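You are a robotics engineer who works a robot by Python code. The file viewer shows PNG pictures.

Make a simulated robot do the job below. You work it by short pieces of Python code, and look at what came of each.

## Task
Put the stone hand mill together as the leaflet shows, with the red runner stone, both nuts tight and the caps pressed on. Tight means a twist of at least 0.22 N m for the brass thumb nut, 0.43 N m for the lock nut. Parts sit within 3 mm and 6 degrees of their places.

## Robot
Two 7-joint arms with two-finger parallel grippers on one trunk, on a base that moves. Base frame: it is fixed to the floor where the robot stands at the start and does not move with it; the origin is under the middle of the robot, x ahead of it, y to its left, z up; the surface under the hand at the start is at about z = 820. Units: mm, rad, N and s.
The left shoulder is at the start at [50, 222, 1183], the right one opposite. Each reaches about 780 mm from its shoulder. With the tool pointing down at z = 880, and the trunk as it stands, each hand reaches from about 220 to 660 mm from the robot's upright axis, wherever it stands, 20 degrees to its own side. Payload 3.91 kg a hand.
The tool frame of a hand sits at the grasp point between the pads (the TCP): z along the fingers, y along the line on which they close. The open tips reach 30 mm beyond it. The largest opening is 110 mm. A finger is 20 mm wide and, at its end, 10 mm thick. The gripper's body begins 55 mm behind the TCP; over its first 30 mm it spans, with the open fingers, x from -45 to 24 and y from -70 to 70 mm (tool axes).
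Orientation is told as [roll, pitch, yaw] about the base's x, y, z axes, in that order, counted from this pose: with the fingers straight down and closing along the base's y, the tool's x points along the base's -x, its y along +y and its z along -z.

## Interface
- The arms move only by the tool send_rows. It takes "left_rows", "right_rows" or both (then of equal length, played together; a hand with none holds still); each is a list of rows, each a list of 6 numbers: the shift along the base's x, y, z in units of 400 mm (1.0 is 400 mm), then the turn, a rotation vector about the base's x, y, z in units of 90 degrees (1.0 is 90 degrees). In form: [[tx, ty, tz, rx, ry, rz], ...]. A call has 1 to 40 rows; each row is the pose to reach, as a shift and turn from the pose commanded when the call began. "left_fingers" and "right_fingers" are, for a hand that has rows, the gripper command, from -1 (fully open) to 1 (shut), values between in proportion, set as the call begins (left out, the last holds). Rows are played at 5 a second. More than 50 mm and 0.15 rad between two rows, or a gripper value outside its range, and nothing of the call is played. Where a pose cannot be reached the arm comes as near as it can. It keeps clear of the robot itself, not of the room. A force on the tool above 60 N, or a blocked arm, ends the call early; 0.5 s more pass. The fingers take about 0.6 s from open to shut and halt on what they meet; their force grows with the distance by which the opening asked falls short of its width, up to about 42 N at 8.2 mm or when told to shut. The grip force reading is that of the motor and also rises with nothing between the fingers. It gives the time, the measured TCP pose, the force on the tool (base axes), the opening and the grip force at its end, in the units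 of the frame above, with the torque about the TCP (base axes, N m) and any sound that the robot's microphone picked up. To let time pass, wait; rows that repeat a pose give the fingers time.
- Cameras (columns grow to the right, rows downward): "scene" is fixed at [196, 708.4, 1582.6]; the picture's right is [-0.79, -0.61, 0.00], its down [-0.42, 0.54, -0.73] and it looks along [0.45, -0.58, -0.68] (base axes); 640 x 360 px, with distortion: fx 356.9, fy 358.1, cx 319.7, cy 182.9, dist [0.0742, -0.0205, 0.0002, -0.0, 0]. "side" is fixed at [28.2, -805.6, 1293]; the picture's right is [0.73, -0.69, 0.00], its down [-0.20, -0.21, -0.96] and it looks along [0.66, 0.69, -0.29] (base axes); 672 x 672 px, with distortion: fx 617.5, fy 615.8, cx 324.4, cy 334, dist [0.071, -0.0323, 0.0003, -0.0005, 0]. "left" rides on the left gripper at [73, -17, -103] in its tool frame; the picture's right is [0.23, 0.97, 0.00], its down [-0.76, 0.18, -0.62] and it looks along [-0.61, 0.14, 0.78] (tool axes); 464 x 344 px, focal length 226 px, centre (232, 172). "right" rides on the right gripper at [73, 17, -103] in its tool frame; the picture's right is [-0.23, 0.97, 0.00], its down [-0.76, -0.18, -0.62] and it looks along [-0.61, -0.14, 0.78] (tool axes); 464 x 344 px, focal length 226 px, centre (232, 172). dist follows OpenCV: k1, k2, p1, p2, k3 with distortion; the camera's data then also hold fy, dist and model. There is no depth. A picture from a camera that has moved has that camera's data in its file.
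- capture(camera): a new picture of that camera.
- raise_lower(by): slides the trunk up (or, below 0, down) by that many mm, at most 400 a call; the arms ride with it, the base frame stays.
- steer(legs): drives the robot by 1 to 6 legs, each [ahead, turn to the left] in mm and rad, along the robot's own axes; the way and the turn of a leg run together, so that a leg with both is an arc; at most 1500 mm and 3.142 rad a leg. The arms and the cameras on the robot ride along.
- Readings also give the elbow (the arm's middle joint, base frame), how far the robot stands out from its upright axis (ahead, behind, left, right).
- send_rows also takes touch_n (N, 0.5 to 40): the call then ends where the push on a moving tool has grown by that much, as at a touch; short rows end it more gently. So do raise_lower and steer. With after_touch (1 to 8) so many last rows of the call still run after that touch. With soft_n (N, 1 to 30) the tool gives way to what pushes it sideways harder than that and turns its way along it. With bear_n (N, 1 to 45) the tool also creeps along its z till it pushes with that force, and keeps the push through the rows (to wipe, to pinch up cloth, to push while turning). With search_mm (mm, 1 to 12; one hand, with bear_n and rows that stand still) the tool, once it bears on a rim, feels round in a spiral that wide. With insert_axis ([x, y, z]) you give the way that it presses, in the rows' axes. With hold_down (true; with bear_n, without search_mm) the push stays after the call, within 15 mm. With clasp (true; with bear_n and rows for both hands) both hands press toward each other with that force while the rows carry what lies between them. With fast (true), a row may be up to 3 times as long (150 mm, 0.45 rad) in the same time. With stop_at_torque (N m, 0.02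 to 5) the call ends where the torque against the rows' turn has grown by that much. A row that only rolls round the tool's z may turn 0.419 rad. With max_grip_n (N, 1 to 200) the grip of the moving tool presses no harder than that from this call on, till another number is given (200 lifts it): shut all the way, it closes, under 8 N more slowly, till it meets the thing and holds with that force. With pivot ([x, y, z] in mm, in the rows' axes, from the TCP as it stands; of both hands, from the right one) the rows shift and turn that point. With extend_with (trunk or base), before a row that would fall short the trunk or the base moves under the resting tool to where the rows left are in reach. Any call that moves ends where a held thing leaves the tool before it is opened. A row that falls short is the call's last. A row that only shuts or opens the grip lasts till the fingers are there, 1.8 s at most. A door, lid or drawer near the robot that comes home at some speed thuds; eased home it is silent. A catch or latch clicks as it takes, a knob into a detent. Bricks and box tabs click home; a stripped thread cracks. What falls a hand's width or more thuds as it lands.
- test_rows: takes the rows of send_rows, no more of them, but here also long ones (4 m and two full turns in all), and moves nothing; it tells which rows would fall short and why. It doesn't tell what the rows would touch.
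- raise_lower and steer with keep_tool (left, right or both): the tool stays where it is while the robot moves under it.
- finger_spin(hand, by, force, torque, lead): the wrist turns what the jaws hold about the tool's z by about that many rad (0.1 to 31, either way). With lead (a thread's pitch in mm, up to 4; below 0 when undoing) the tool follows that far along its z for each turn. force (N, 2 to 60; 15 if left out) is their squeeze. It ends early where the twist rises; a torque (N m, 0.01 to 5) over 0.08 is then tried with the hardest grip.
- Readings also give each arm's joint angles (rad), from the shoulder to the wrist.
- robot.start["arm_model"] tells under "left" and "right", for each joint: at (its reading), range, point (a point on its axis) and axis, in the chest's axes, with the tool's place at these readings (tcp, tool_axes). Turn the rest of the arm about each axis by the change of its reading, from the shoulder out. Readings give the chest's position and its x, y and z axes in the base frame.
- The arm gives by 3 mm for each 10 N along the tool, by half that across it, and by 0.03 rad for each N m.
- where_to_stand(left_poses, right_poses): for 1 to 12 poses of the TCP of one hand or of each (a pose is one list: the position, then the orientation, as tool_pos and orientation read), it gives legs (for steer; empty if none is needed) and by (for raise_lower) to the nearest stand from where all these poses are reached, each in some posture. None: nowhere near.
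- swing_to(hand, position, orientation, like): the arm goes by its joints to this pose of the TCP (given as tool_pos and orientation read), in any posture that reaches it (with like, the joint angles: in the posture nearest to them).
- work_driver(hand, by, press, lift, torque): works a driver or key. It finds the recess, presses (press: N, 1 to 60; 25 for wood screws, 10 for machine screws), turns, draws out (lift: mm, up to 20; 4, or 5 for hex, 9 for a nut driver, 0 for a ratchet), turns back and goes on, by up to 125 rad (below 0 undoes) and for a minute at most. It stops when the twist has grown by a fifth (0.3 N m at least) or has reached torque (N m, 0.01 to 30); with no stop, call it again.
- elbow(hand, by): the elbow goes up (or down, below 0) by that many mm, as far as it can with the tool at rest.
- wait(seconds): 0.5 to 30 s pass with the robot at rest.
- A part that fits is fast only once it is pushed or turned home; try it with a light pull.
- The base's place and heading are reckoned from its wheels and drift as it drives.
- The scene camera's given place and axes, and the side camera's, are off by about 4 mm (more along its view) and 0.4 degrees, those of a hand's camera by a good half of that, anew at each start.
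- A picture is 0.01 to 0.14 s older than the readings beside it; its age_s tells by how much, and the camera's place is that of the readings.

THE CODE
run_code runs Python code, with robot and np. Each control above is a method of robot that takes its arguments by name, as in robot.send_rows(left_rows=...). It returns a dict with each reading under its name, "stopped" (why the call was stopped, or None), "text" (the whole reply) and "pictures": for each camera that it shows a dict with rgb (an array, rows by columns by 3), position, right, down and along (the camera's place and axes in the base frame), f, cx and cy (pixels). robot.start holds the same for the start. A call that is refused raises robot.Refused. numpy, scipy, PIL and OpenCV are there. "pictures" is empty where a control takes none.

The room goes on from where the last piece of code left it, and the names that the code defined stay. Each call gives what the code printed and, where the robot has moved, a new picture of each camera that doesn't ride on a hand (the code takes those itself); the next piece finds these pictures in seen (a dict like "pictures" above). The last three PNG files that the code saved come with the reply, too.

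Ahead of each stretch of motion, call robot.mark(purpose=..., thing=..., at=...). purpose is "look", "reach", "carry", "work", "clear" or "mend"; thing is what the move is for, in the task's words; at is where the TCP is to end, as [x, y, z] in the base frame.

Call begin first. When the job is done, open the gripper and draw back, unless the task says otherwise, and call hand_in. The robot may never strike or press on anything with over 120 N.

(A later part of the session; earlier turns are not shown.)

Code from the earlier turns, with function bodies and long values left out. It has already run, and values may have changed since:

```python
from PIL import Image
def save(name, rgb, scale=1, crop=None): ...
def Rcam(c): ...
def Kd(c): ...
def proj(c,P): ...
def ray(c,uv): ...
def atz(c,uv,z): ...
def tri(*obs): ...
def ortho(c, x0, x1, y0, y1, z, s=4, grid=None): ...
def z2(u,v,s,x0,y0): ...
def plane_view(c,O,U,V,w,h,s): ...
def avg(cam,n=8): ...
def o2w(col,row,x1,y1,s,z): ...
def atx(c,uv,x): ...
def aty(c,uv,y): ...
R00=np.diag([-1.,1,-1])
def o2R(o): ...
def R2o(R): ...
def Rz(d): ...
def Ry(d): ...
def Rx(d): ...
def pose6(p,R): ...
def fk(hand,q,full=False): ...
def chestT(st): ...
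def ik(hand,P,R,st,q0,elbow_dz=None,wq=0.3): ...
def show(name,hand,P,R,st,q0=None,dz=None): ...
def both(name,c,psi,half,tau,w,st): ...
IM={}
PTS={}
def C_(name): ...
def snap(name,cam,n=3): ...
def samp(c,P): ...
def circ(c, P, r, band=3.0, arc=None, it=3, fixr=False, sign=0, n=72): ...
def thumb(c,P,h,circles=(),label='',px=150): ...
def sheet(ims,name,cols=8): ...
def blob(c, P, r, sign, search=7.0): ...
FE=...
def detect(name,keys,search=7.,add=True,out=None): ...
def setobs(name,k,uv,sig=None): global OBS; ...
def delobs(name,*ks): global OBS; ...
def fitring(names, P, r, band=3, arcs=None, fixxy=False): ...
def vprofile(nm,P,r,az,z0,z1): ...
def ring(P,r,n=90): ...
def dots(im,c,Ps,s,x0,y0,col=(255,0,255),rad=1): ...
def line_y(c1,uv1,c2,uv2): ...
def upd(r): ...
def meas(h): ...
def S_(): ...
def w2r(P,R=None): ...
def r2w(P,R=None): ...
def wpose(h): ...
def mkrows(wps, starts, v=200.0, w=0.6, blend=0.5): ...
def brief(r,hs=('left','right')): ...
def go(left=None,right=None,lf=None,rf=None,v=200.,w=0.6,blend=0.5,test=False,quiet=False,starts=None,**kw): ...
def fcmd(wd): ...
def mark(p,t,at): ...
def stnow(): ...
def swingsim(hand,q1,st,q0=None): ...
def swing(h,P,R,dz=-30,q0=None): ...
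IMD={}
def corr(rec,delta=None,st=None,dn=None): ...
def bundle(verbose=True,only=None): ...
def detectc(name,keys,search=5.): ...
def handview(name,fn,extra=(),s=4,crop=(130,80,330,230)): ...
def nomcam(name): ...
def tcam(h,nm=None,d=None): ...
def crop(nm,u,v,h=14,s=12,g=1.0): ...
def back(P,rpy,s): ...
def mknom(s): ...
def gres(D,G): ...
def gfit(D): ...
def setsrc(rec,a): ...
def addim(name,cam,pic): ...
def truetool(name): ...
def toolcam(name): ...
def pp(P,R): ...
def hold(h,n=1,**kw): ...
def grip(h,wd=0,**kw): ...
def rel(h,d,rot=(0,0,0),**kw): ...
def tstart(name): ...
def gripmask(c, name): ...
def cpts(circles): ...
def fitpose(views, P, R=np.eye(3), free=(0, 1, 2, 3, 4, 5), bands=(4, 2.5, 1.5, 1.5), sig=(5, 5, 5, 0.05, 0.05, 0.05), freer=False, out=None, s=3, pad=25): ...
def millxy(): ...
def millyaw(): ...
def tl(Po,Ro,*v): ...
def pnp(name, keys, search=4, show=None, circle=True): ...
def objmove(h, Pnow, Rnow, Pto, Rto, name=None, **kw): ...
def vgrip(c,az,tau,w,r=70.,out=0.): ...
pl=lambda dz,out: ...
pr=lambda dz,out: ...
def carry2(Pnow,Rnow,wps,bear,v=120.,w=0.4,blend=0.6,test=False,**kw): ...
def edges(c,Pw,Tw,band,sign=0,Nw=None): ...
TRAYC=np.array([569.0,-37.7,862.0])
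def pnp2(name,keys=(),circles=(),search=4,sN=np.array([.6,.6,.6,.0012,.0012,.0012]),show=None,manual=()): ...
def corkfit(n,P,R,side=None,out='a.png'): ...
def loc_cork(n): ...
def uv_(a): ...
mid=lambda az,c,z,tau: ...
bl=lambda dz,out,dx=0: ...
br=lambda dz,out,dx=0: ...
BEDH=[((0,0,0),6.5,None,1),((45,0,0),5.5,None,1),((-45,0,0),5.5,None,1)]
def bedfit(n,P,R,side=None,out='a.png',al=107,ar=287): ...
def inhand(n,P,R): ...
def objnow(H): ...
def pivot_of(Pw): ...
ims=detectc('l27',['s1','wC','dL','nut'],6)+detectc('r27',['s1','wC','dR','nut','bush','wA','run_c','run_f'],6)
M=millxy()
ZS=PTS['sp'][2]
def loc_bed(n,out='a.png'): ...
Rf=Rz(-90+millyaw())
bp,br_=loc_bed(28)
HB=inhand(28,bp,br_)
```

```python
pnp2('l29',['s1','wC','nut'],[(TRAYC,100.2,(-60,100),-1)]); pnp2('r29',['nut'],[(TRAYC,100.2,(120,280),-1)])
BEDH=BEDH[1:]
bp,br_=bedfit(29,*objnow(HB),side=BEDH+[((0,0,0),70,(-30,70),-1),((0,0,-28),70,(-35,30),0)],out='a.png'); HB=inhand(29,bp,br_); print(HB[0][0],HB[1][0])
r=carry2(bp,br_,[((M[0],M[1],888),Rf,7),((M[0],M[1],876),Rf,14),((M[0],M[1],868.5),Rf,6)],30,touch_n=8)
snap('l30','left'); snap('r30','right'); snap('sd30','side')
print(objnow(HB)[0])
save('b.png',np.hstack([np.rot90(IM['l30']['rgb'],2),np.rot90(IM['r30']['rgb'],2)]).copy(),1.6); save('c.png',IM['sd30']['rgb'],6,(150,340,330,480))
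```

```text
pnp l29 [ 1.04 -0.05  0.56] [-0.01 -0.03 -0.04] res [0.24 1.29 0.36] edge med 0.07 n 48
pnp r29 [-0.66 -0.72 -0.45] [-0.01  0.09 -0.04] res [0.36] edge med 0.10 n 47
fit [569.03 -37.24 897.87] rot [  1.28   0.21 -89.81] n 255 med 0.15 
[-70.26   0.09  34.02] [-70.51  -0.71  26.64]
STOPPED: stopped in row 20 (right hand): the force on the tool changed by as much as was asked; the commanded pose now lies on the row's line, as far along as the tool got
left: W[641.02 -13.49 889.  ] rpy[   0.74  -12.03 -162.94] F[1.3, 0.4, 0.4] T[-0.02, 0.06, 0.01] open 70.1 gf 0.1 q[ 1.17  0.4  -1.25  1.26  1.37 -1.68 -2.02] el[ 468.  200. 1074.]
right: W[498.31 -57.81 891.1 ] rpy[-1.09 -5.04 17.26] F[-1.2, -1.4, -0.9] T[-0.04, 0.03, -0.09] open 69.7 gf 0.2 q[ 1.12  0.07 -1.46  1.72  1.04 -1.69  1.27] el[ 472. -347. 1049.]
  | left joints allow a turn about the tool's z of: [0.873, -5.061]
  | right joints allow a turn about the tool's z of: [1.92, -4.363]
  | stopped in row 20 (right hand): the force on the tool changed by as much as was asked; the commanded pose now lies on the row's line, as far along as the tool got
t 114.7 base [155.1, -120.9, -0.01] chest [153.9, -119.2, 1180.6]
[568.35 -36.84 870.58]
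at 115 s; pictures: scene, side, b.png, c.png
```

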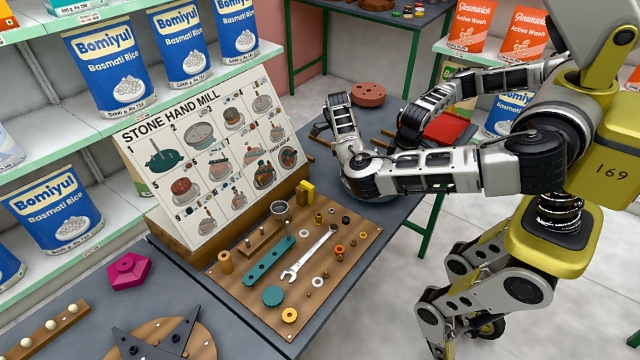

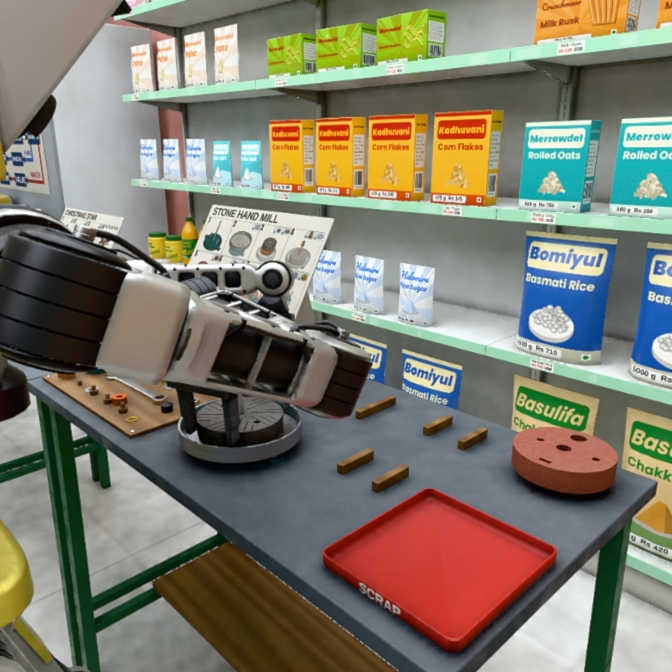

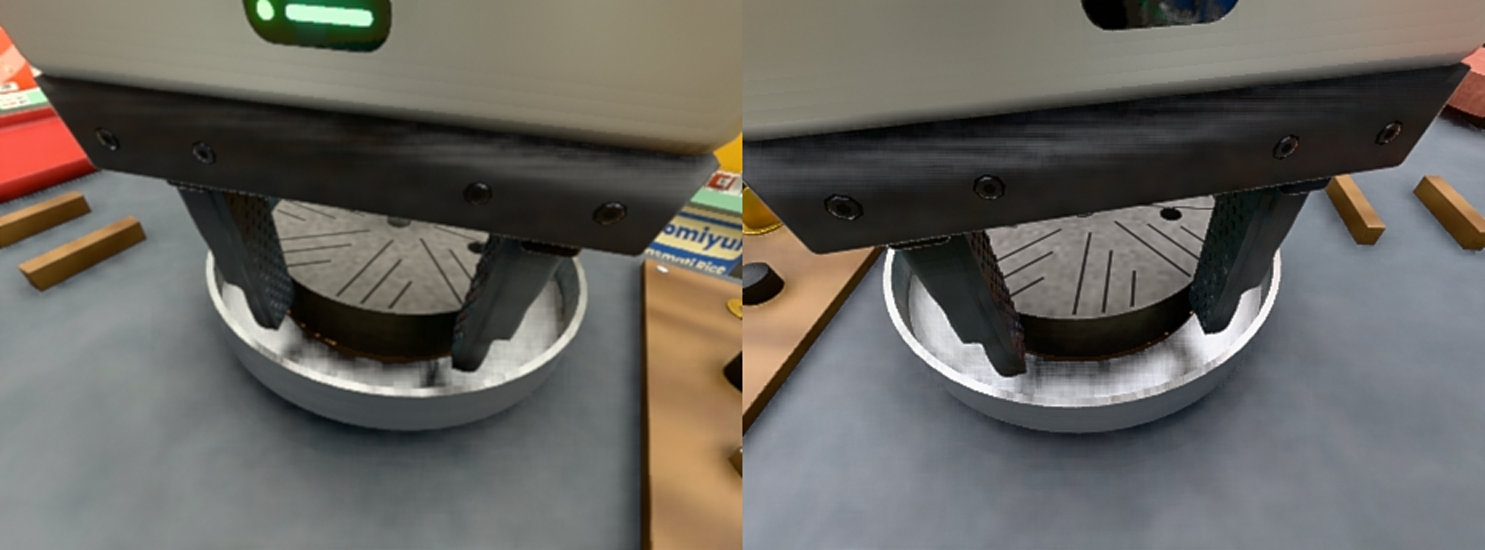

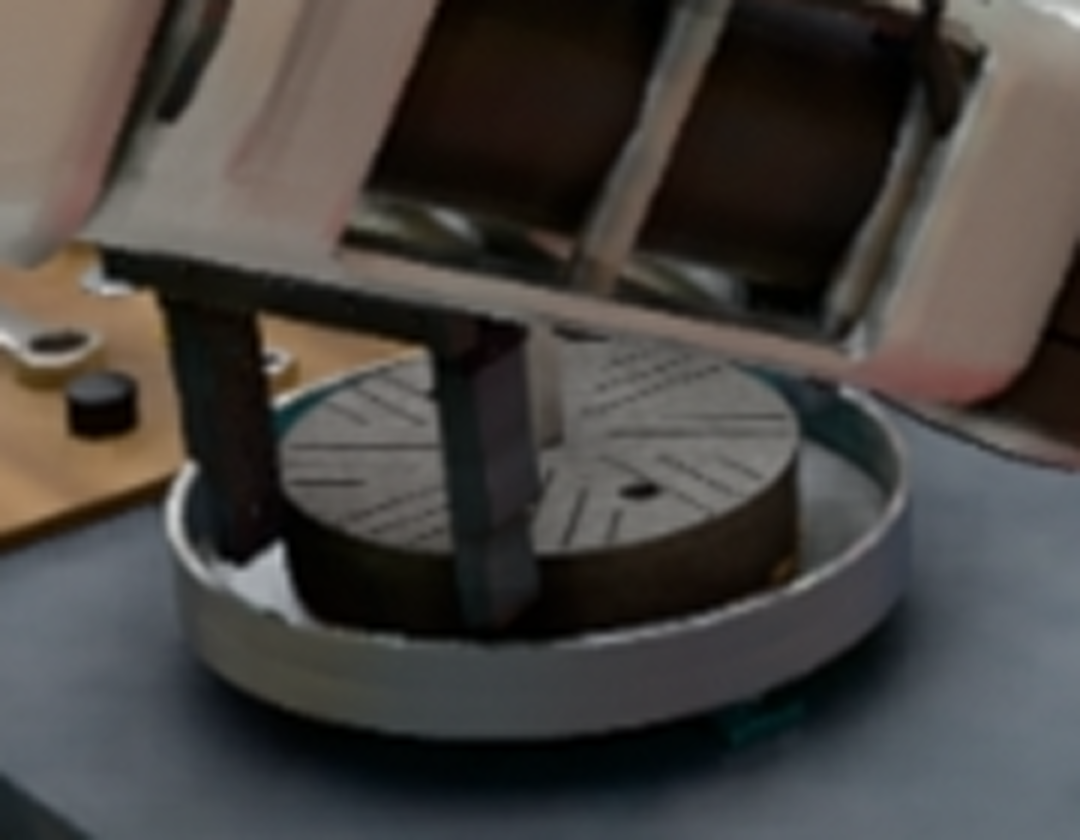

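```python
Pl,Rl=wpose('left'); Pr,Rr=wpose('right'); u=uv_(17)
mark('clear','bed stone',Pl+[0,0,60])
go(left=[(Pl+u*3+[0,0,0.5],Rl,12),(Pl+u*5+[0,0,28],Rl,70)],right=[(Pr-u*3+[0,0,0.5],Rr,12),(Pr-u*5+[0,0,28],Rr,70)],blend=0.3)
WA=PTS['wA'].copy(); print(WA); RY=Rz(-90)@R00
L=[((640,10,985),Rz(-150)@Ry(-8)@R00),((615,130,1000),Rz(-115)@R00),((WA[0],WA[1]-5,960),RY),((WA[0],WA[1],885),RY,120)]
Rw=[((495,-75,1000),Rz(22)@Ry(-8)@R00),((530,-220,1020),Rz(45)@Ry(-12)@R00),((590,-370,1010),Rz(68)@Ry(-20)@R00),((600,-400,1005),Rz(72)@Ry(-22)@R00)]
go(left=L,right=Rw,test=True)
mark('reach','steel washer',(WA[0],WA[1],858))
go(left=L,right=Rw,lf=fcmd(42),rf=fcmd(80),w=0.7)
snap('l31','left'); snap('sd31','side'); snap('sc31','scene')
print(fitpose([('sd31',BEDH+[((0,0,0),70,(0,360),0)])],(M[0],M[1],873),Rz(-90),out='b.png'))
save('a.png',np.rot90(IM['l31']['rgb'],2).copy(),3)
```

```text
left: W[644.13 -12.8  918.  ] rpy[   0.86  -12.72 -163.17] F[0.0, 0.6, -0.1] T[0.0, 0.0, -0.03] open 70.0 gf 0.0 q[ 1.21  0.4  -1.22  1.26  1.4  -1.74 -2.02] el[ 470.  200. 1086.]
right: W[493.41 -58.18 921.1 ] rpy[-1.03 -5.44 17.2 ] F[-0.1, 0.9, -0.3] T[0.01, -0.01, 0.01] open 69.7 gf 0.1 q[ 1.16  0.06 -1.42  1.77  1.08 -1.75  1.31] el[ 477. -342. 1062.]
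  | left joints allow a turn about the tool's z of: [0.873, -5.061]
  | right joints allow a turn about the tool's z of: [1.92, -4.363]
t 116.1 base [155.2, -120.9, -0.01] chest [154.0, -119.1, 1180.6]
[604.15 248.71 829.82]
17 rows: every row is in reach
left: W[605.69 250.38 885.5 ] rpy[  0.    -0.23 -89.94] F[-0.1, 0.2, -0.4] T[0.02, 0.02, -0.01] open 42.2 gf 0.1 q[ 1.    1.1  -1.16  1.58  1.32 -1.47 -1.12] el[ 340.  356. 1109.]
right: W[ 599.38 -398.59 1004.7 ] rpy[ -0.11 -21.94  71.92] F[-0.6, -0.2, -0.8] T[0.02, -0.01, -0.02] open 79.7 gf 0.1 q[ 1.17  1.13 -1.07  1.78  1.67 -1.44 -0.67] el[ 334. -605. 1136.]
  | left joints allow a turn about the tool's z of: [1.92, -4.189]
  | right joints allow a turn about the tool's z of: [3.665, -2.269]
t 119.9 base [155.2, -120.9, -0.01] chest [153.5, -119.6, 1183.2]
fit [566.43 -40.91 874.46] rot [ -0.2   -0.08 -94.48] n 169 med 0.27 
(array([566.43, -40.91, 874.46]), array([[-0.08,  1.  ,  0.  ],
       [-1.  , -0.08,  0.  ],
       [ 0.  , -0.  ,  1.  ]]))
at 120 s; pictures: scene, side, b.png, a.png
```

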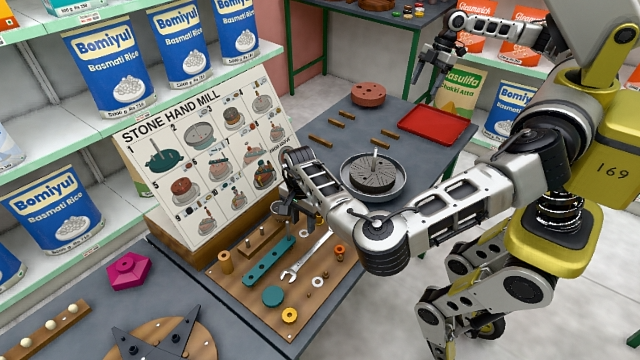

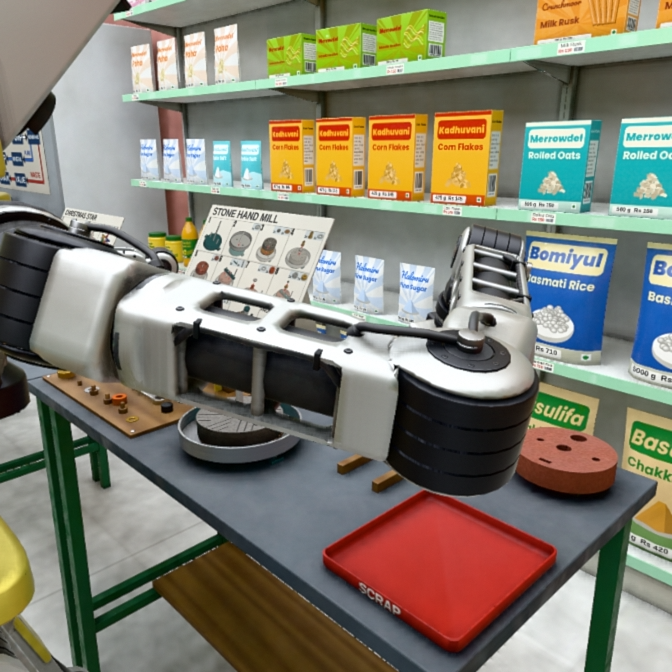

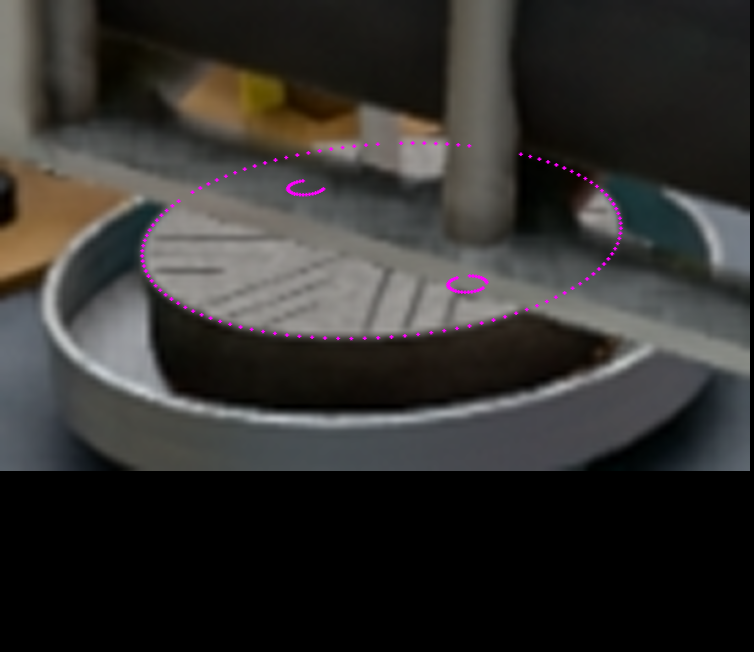

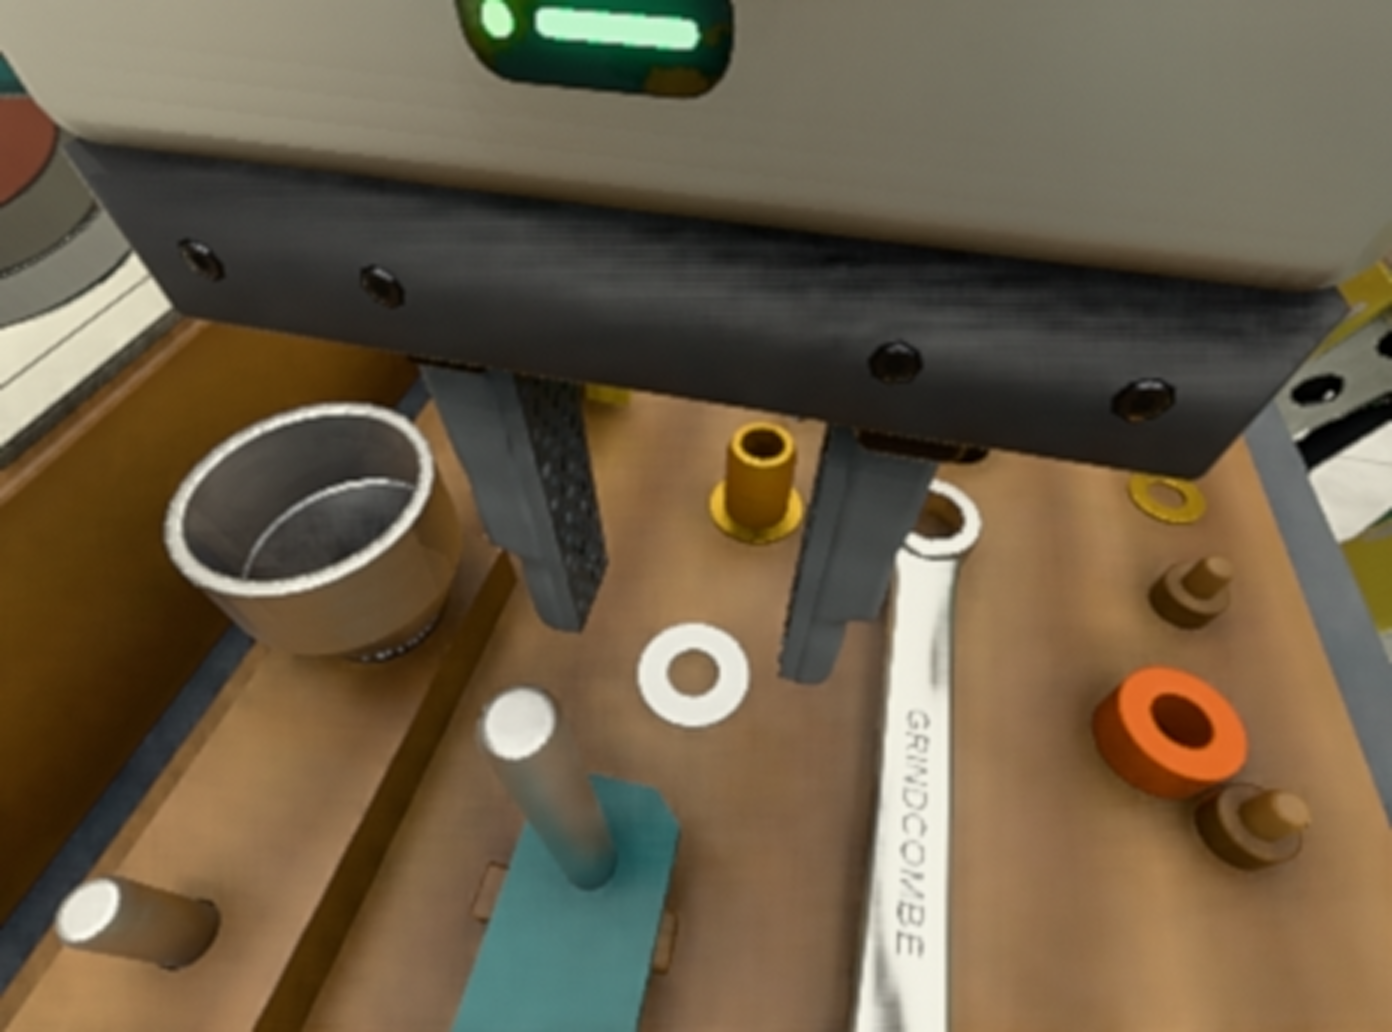

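```python
FE['pin1']=((678,330,868),3.3,1)
ims=detectc('l31',['wA','bush','orange','post','wC'],5); sheet(ims,'b.png',5); bundle(only=['l31'])
for k in('wA','wB','wC','bush','post','s1','orange','nut'): print(k,PTS[k])
print(fitpose([('sc31',BEDH+[((0,0,0),70,(0,360),0)]),('sd30',BEDH[:1]+[((0,0,0),70,(-30,70),-1)])],(M[0],M[1],873),Rz(-90),out='c.png')[0])
WA=fitpose([('l31',[((0,0,0),13.8,None,-1),((0,0,0),6.5,None,1)])],PTS['wA'],free=(0,1),freer=True,bands=(2,1.5,1))[0]
print(pp(*truetool('l31')))
out=[]
for nm,k in(('l31','wA'),('l9','wA'),('r27','wA'),('l31','wC'),('l27','wC'),('r27','wC')):
    u,v=proj(C_(nm),PTS[k]).round().astype(int); out.append(crop(nm,u,v,24,9))
sheet(out,'a.png',3)
```

```text
scene [-0.62  0.52  5.33] [ 0.11 -0.18 -0.03]
side [0.12 1.19 1.29] [-0.07 -0.19 -0.19]
left [-1.3  -1.08 -1.25] [ 0.07 -0.01  0.31]
right [ 0.31 -0.96  3.78] [0.25 0.09 0.06]
stand 2 [-5.8  -3.67] -0.06
stand 3 [-2.87 -2.85] -0.18
l31 5 rms 2.09 [-0.18  0.56  0.31] [ 0.06 -0.03  0.05] [('wC', 4.7)]
wA [604.46 249.08 829.49]
wB [485.75 341.28 829.65]
wC [475.54 156.93 829.38]
bush [598.99 191.12 856.  ]
post [612.4  299.74 915.21]
s1 [454.13 113.01 828.22]
orange [494.39 240.61 842.09]
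nut [591.5  140.59 836.23]
fit [569.04 -37.16 872.97] rot [  0.19  -0.   -90.16] n 261 med 0.12 
[569.04 -37.16 872.97]
fit [604.56 249.06 829.49] rot [0. 0. 0.] n 72 med 0.04 radii [13.98  6.57]
[605.92 248.88 885.31] rpy [  0.03  -0.23 -89.81]
at 120 s; pictures: b.png, c.png, a.png
```

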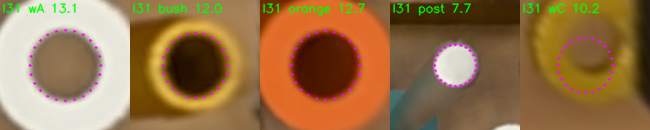

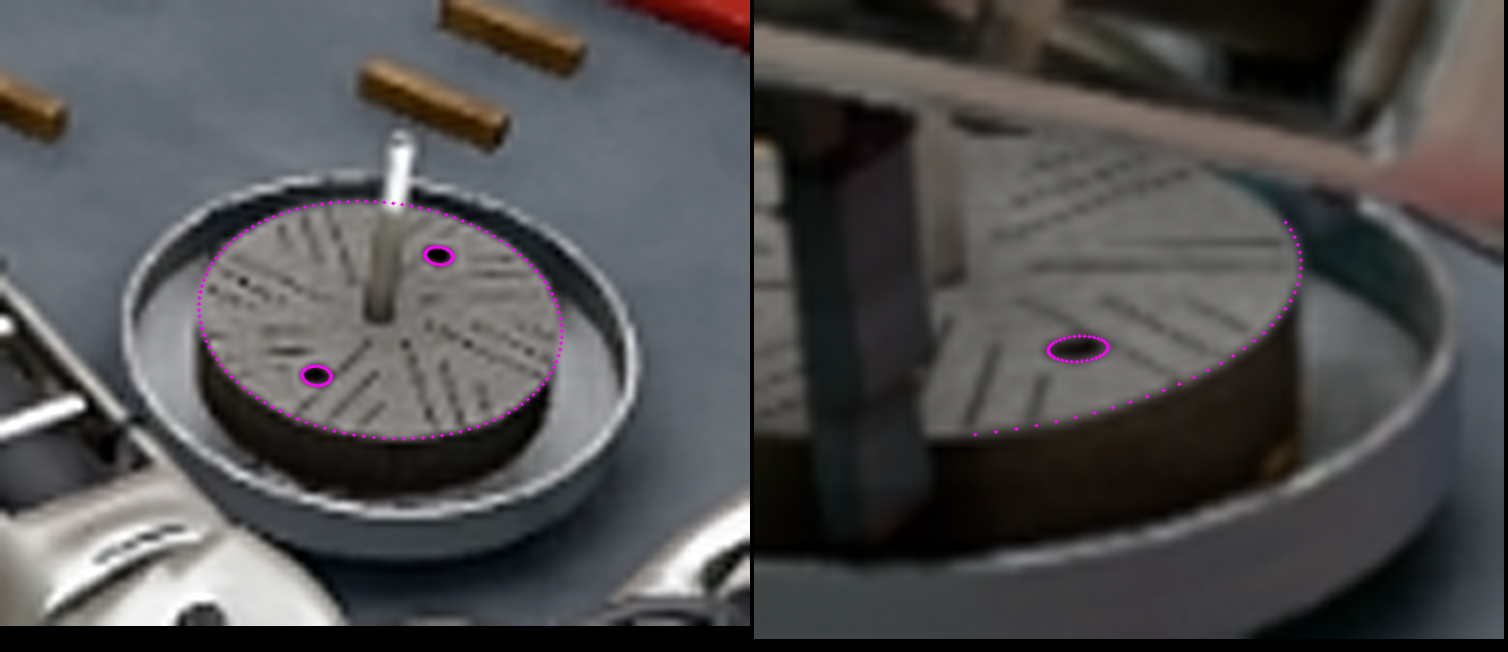

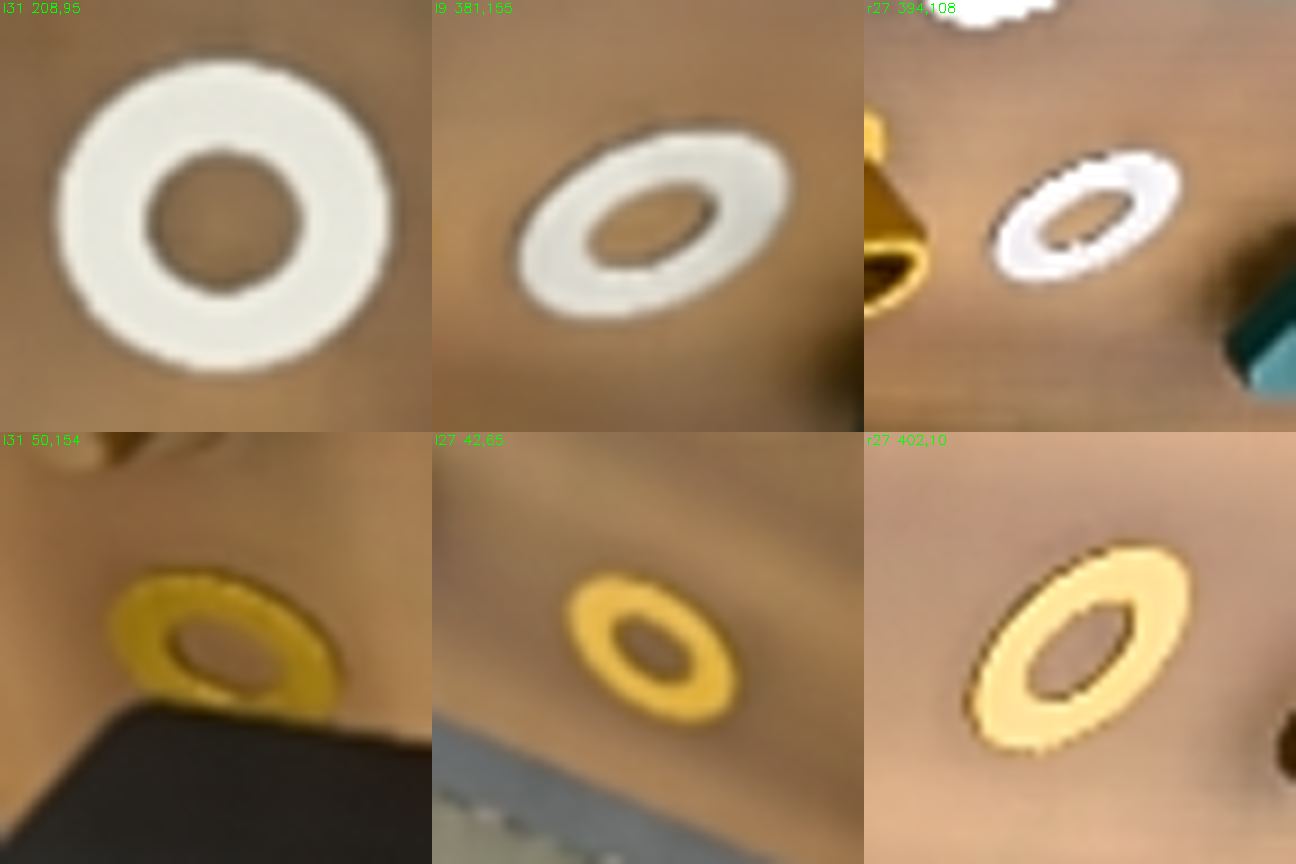

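```python
delobs('l31','wC'); bundle(False)
WA=fitpose([('l31',[((0,0,0),14,None,-1),((0,0,0),6.6,None,1)])],PTS['wA'],free=(0,1),bands=(2,1.5,1))[0]
r=go(left=[((WA[0],WA[1],861.5),RY,25),((WA[0],WA[1],855),RY,4)],starts=tstart('l31'),touch_n=3,blend=0.3)
snap('l32','left'); print(pp(*truetool('l32')))
handview('l32','a.png',s=6,crop=(160,90,310,200));
```

```text
fit [604.69 249.13 829.36] rot [0. 0. 0.] n 72 med 0.04 
STOPPED: stopped in row 14 (left hand): the force on the tool changed by as much as was asked; the commanded pose now lies on the row's line, as far along as the tool got
left: W[603.86 249.56 858.  ] rpy[  0.    -0.11 -90.01] F[-0.2, 0.5, 0.8] T[-0.01, 0.01, 0.0] open 42.2 gf 0.6 q[ 0.96  1.08 -1.17  1.54  1.3  -1.41 -1.13] el[ 340.  356. 1099.]
  | left joints allow a turn about the tool's z of: [1.92, -4.189]
  | stopped in row 14 (left hand): the force on the tool changed by as much as was asked; the commanded pose now lies on the row's line, as far along as the tool got
t 123.1 base [155.1, -120.9, -0.01] chest [153.4, -119.7, 1183.1]
[604.26 249.48 858.47] rpy [  0.05  -0.1  -89.94]
at 123 s; pictures: scene, side, a.png
```

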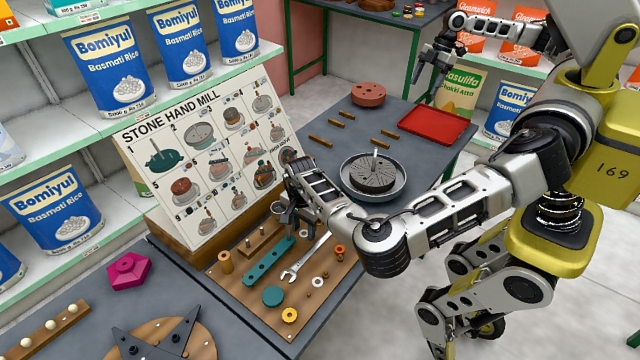

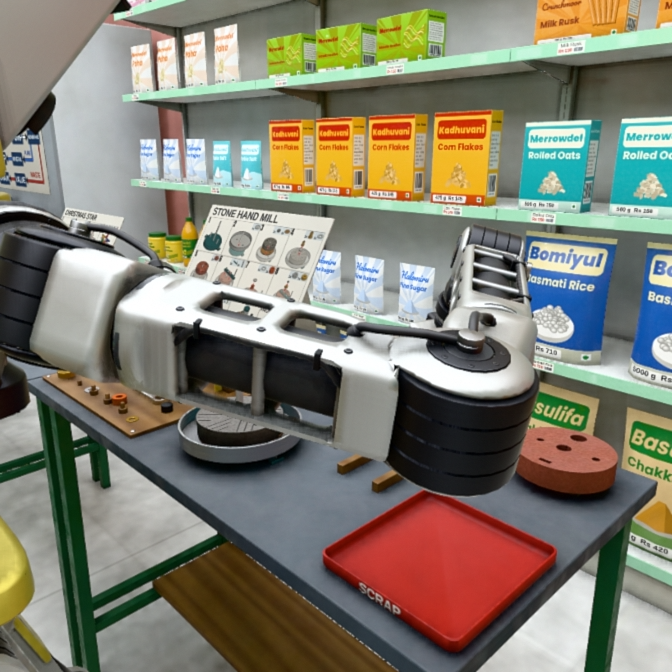

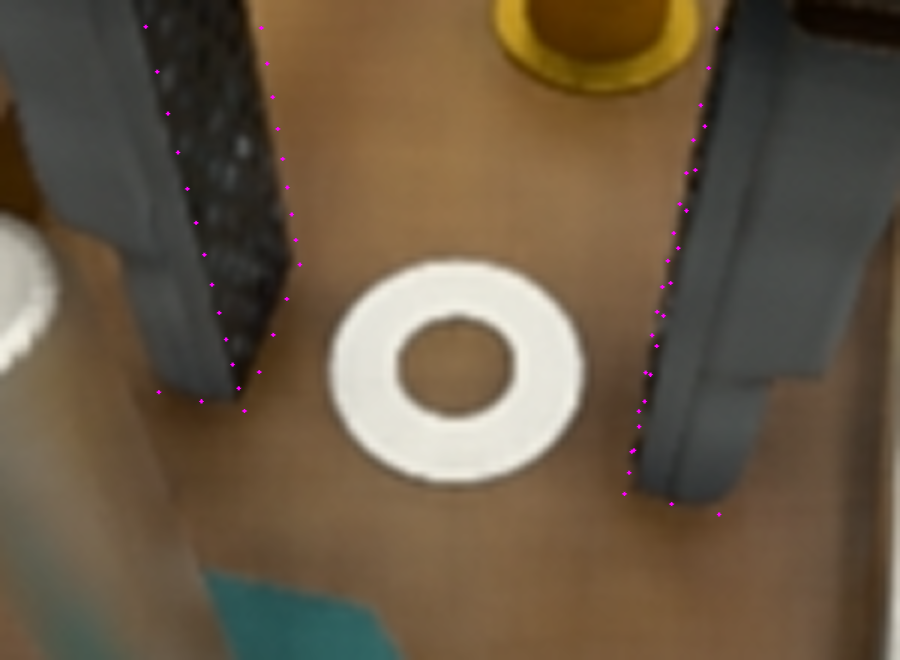

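```python
r=upd(robot.send_rows(left_rows=[[0,0,-0.3/400,0,0,0]]*2,left_fingers=1.0,max_grip_n=15)); brief(r,['left'])
snap('l33','left')
mark('carry','steel washer',(M[0],M[1],912))
rel('left',(0,0,18),v=40)
snap('l34','left')
Image.fromarray(np.hstack([handview('l33',None,s=5,crop=(160,90,310,200)),handview('l34',None,s=5,crop=(160,90,310,200))])).save('a.png')
```

```text
left: W[603.55 248.26 858.2 ] rpy[ -0.17   0.29 -89.95] F[-0.1, 0.8, 0.3] T[-0.03, -0.01, 0.03] open 26.6 gf 13.0 q[ 0.96  1.08 -1.18  1.54  1.29 -1.42 -1.12] el[ 342.  356. 1098.]
  | left joints allow a turn about the tool's z of: [1.92, -4.189]
t 124.8 base [155.2, -120.9, -0.01] chest [153.5, -119.6, 1183.2]
left: W[604.35 248.76 875.9 ] rpy[ -0.17   0.29 -89.95] F[-0.6, -0.4, 0.3] T[0.0, -0.03, -0.01] open 26.6 gf 13.0 q[ 0.99  1.09 -1.16  1.57  1.31 -1.46 -1.12] el[ 341.  360. 1106.]
  | left joints allow a turn about the tool's z of: [1.92, -4.189]
t 126.2 base [155.2, -120.9, -0.01] chest [153.5, -119.6, 1183.2]
at 126 s; pictures: scene, side, a.png
```

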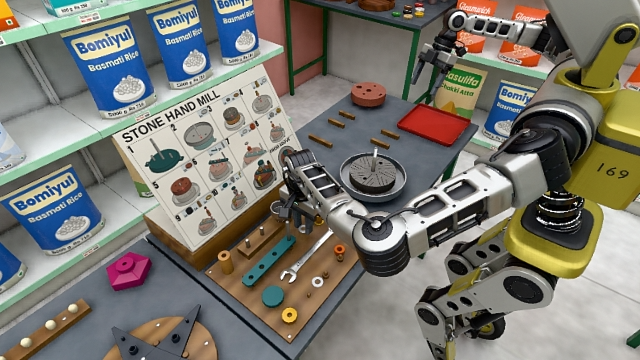

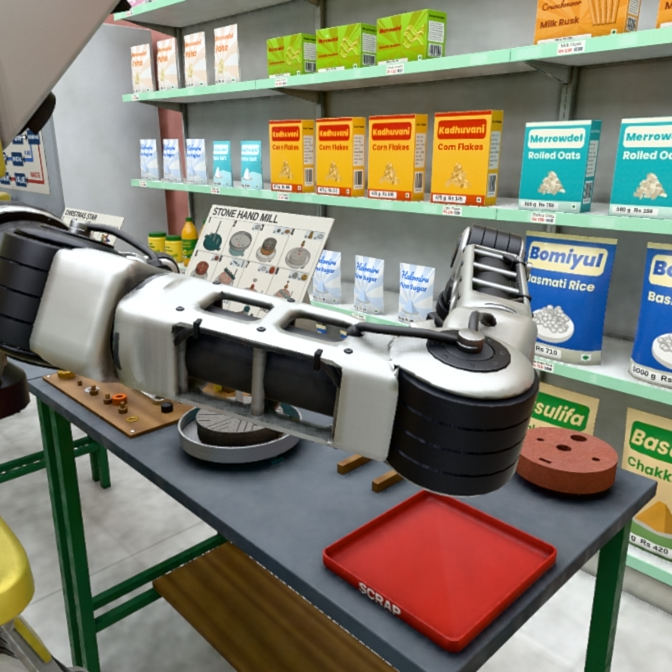

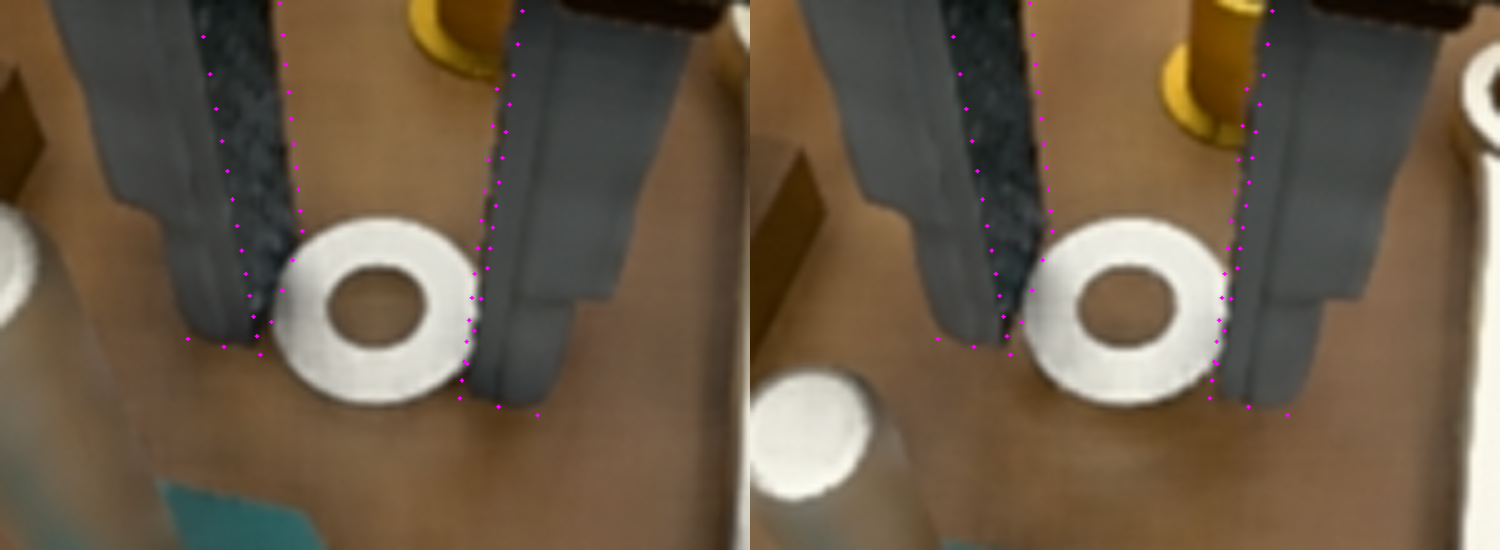

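```python
def heldfit(name,circles,ztool,free=(0,1,3,4),out=None,guess=(0,0),yaw=0,**kw):
    # pose of a held upright part whose origin lies ztool along the fingers; returns world pose and in-hand pose
    Pt,Rt=truetool(name); R0=Rt@R00.T@Rz(yaw)
    P,R=fitpose([(name,circles)],Pt+Rt@np.array([guess[0],guess[1],ztool]),R0,free=free,out=out,bands=(3,2,1.2,1.2),sig=(3,3,1,.02,.02,.05),**kw)
    return P,R,Rt.T@(P-Pt),Rt.T@R
WSH=[((0,0,0),14,None,-1),((0,0,0),6.6,None,0)]
P,R,HP,HR=heldfit('l34',WSH,28.3,free=(0,1),out='a.png'); print(HP)
BEDC=np.array([569.04,-37.16,872.97]); FE['bL']=(None,5.5,-1); FE['bR']=(None,5.5,-1); PTS['bL']=BEDC+[0.12,45,0]; PTS['bR']=BEDC+[-0.12,-45,0]
M=millxy(); ZS=PTS['sp'][2]; print(M,ZS)
def over(xy,z,Rtool,*v): return (np.array([xy[0],xy[1],z])-Rtool@HP,Rtool)+v
go(left=[over((603,235),950,RY),over((575,20),990,RY),over(M,985,RY),over(M,ZS+9,RY,50)],v=200)
snap('l35','left')
def loc_mill(name,show='b.png',keys=('bL','bR'),bed=True):
    return pnp2(name,keys,([(BEDC,70,(0,360),-1)] if bed else [])+[(TRAYC,100.2,(0,360),-1)],show=show)
loc_mill('l35',keys=('bL',))
P,R,HP,HR=heldfit('l35',WSH,28.3,free=(0,1)); print(P[:2]-M,HP)
handview('l35','a.png',[(ring(np.r_[M,ZS],4.5,30),(0,255,0)),(ring(BEDC,70),(0,255,0)),(ring(TRAYC,100),(0,255,0))],s=4,crop=(100,10,380,220));
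```

```text
fit [605.21 248.96 847.35] rot [ -0.13   0.25 -89.88] n 59 med 0.15 
[ 0.28 -0.07 28.3 ]
[569.23 -37.23] 957.9831936006232
left: W[570.53 -37.61 995.2 ] rpy[  0.34  -0.06 -89.89] F[0.8, -0.3, -0.7] T[-0.02, 0.01, 0.0] open 26.6 gf 13.0 q[ 1.4   0.52 -1.35  1.82  1.45 -1.73 -0.29] el[ 471.  232. 1142.]
  | left joints allow a turn about the tool's z of: [2.618, -3.316]
t 129.3 base [155.2, -120.9, -0.01] chest [152.8, -119.6, 1184.1]
pnp l35 [-1.04 -1.25 -0.16] [ 0.   -0.05 -0.01] res [3.48] edge med 0.56 n 121
fit [569.14 -37.09 966.56] rot [  0.42  -0.1  -89.84] n 60 med 0.19 
[-0.09  0.13] [ 0.12 -0.11 28.3 ]
at 129 s; pictures: scene, side, b.png, a.png
```

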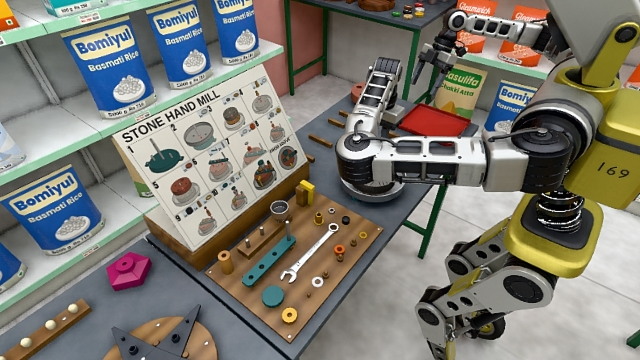

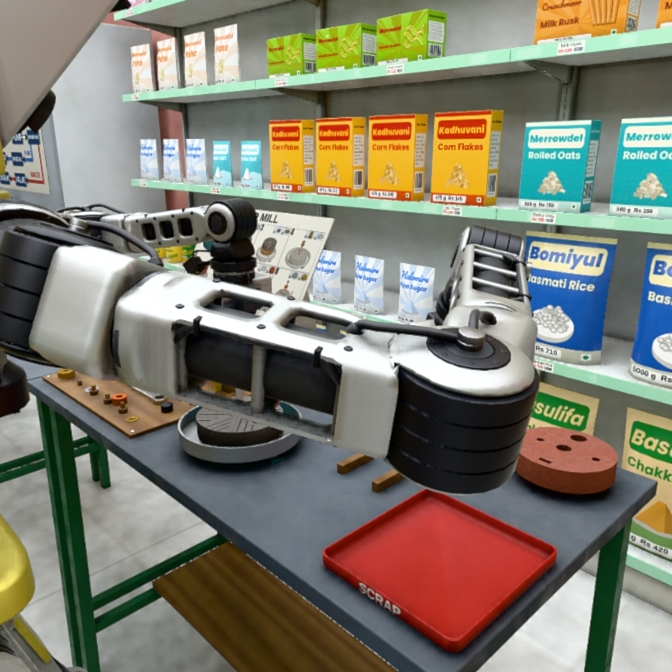

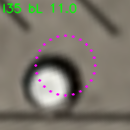

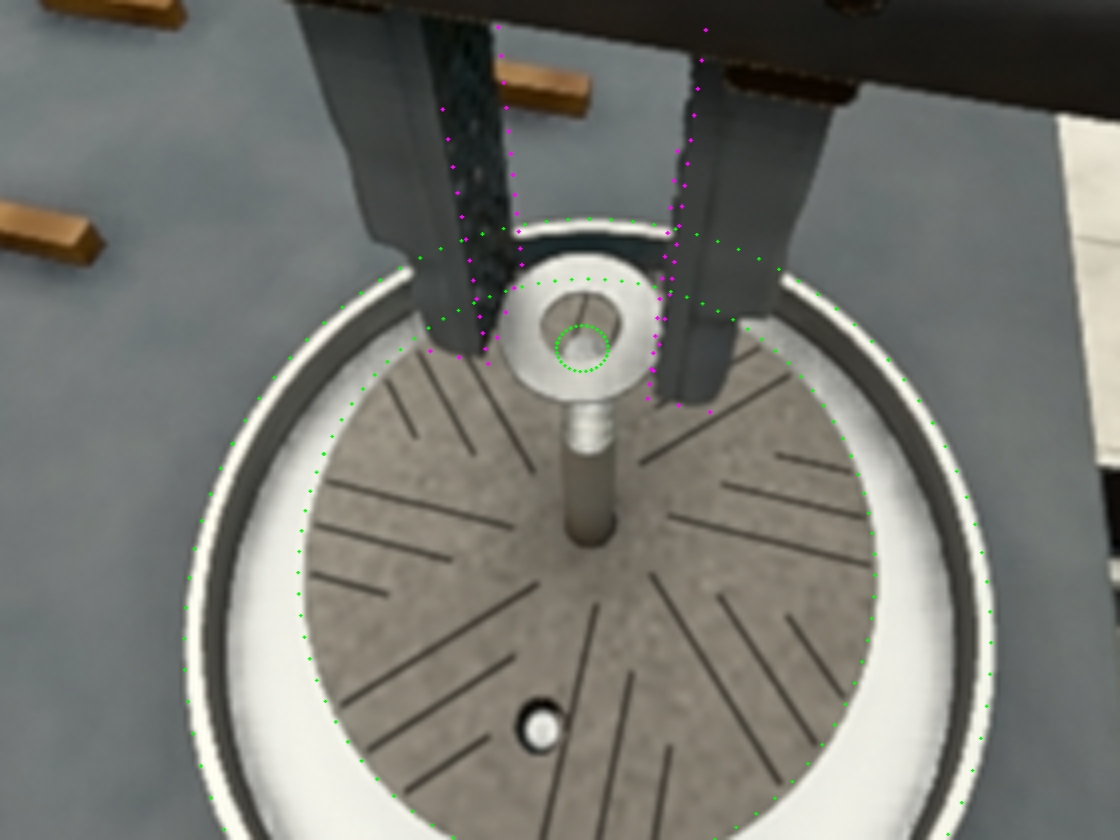

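```python
def loc_mill(name,az,keys=('dL',),show=None):
    IMD.pop(name,None)
    return pnp2(name,keys,[(BEDC,70,(az-125,az+125),1),(TRAYC,100.2,(0,360),-1),(PTS['bL'],5.5,None,1)],show=show,search=2.5)
loc_mill('l35',90,show='b.png')
P,R,HP,HR=heldfit('l35',WSH,28.3,free=(0,1)); print(P[:2]-M,HP)
handview('l35','a.png',[(ring(np.r_[M,ZS],4.5,30),(0,255,0)),(ring(np.r_[M,873],6,30),(0,255,0)),(ring(BEDC,70),(0,255,0)),(ring(TRAYC,100),(0,255,0))],s=5,crop=(130,30,330,200));
```

```text
pnp l35 [ 0.13 -0.02 -0.14] [-0.04  0.02  0.  ] res [0.44] edge med 0.22 n 178
fit [570.29 -37.74 967.26] rot [  0.34  -0.08 -89.88] n 60 med 0.19 
[ 1.06 -0.51] [ 0.12 -0.11 28.3 ]
at 129 s; pictures: b.png, a.png
```

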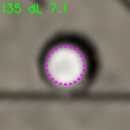

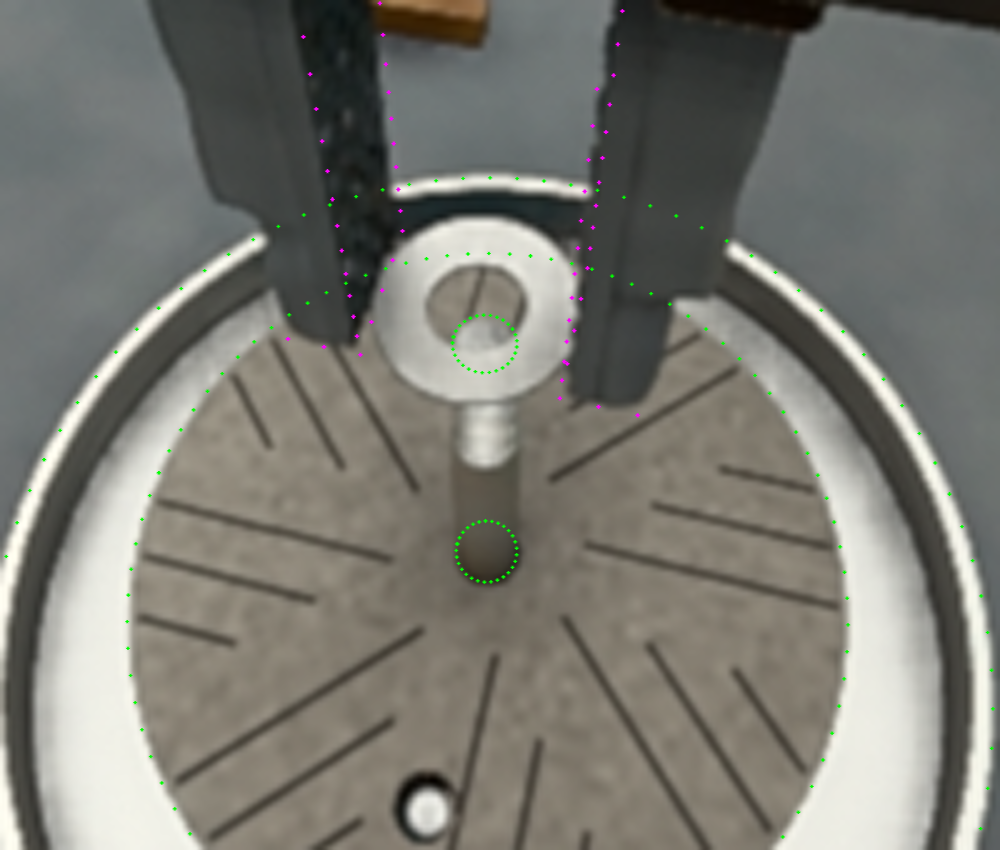

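```python
def place(h,name,P,wps,**kw):
    # move the held part (now at P in picture name) through the points wps=[(xyz,v)]
    Pt,Rt=truetool(name)
    return go(**{h:[(np.array(q,float)+Pt-P,Rt,v) for q,v in wps]},starts={h:w2r(Pt,Rt)},**kw)
r=place('left','l35',P,[((M[0],M[1],962),15),((M[0],M[1],953),12),((M[0],M[1],934),25)],touch_n=3,blend=0.3)
snap('l36','left'); loc_mill('l36',90)
P,R,HP,HR=heldfit('l36',WSH,28.3,free=(0,1)); print(P[:2]-M,HP)
handview('l36','a.png',[(ring(np.r_[M,ZS],4.5,30),(0,255,0)),(ring(np.r_[M,873],6,30),(0,255,0)),(ring(BEDC,70),(0,255,0))],s=5,crop=(130,60,330,230));
```

```text
left: W[568.13 -38.5  961.9 ] rpy[  0.34  -0.06 -89.89] F[-0.7, 0.2, 0.2] T[-0.01, -0.04, 0.01] open 26.6 gf 11.6 q[ 1.33  0.53 -1.39  1.82  1.38 -1.67 -0.29] el[ 469.  231. 1124.]
  | left joints allow a turn about the tool's z of: [2.618, -3.316]
t 131.9 base [155.2, -120.9, -0.01] chest [152.8, -119.5, 1184.1]
pnp l36 [-0.12  0.03 -0.17] [-0.06  0.04  0.01] res [0.58] edge med 0.21 n 180
fit [568.6  -36.83 933.93] rot [  0.23  -0.04 -89.83] n 57 med 0.19 
[-0.63  0.4 ] [ 0.2  -0.06 28.3 ]
at 132 s; pictures: scene, side, a.png
```

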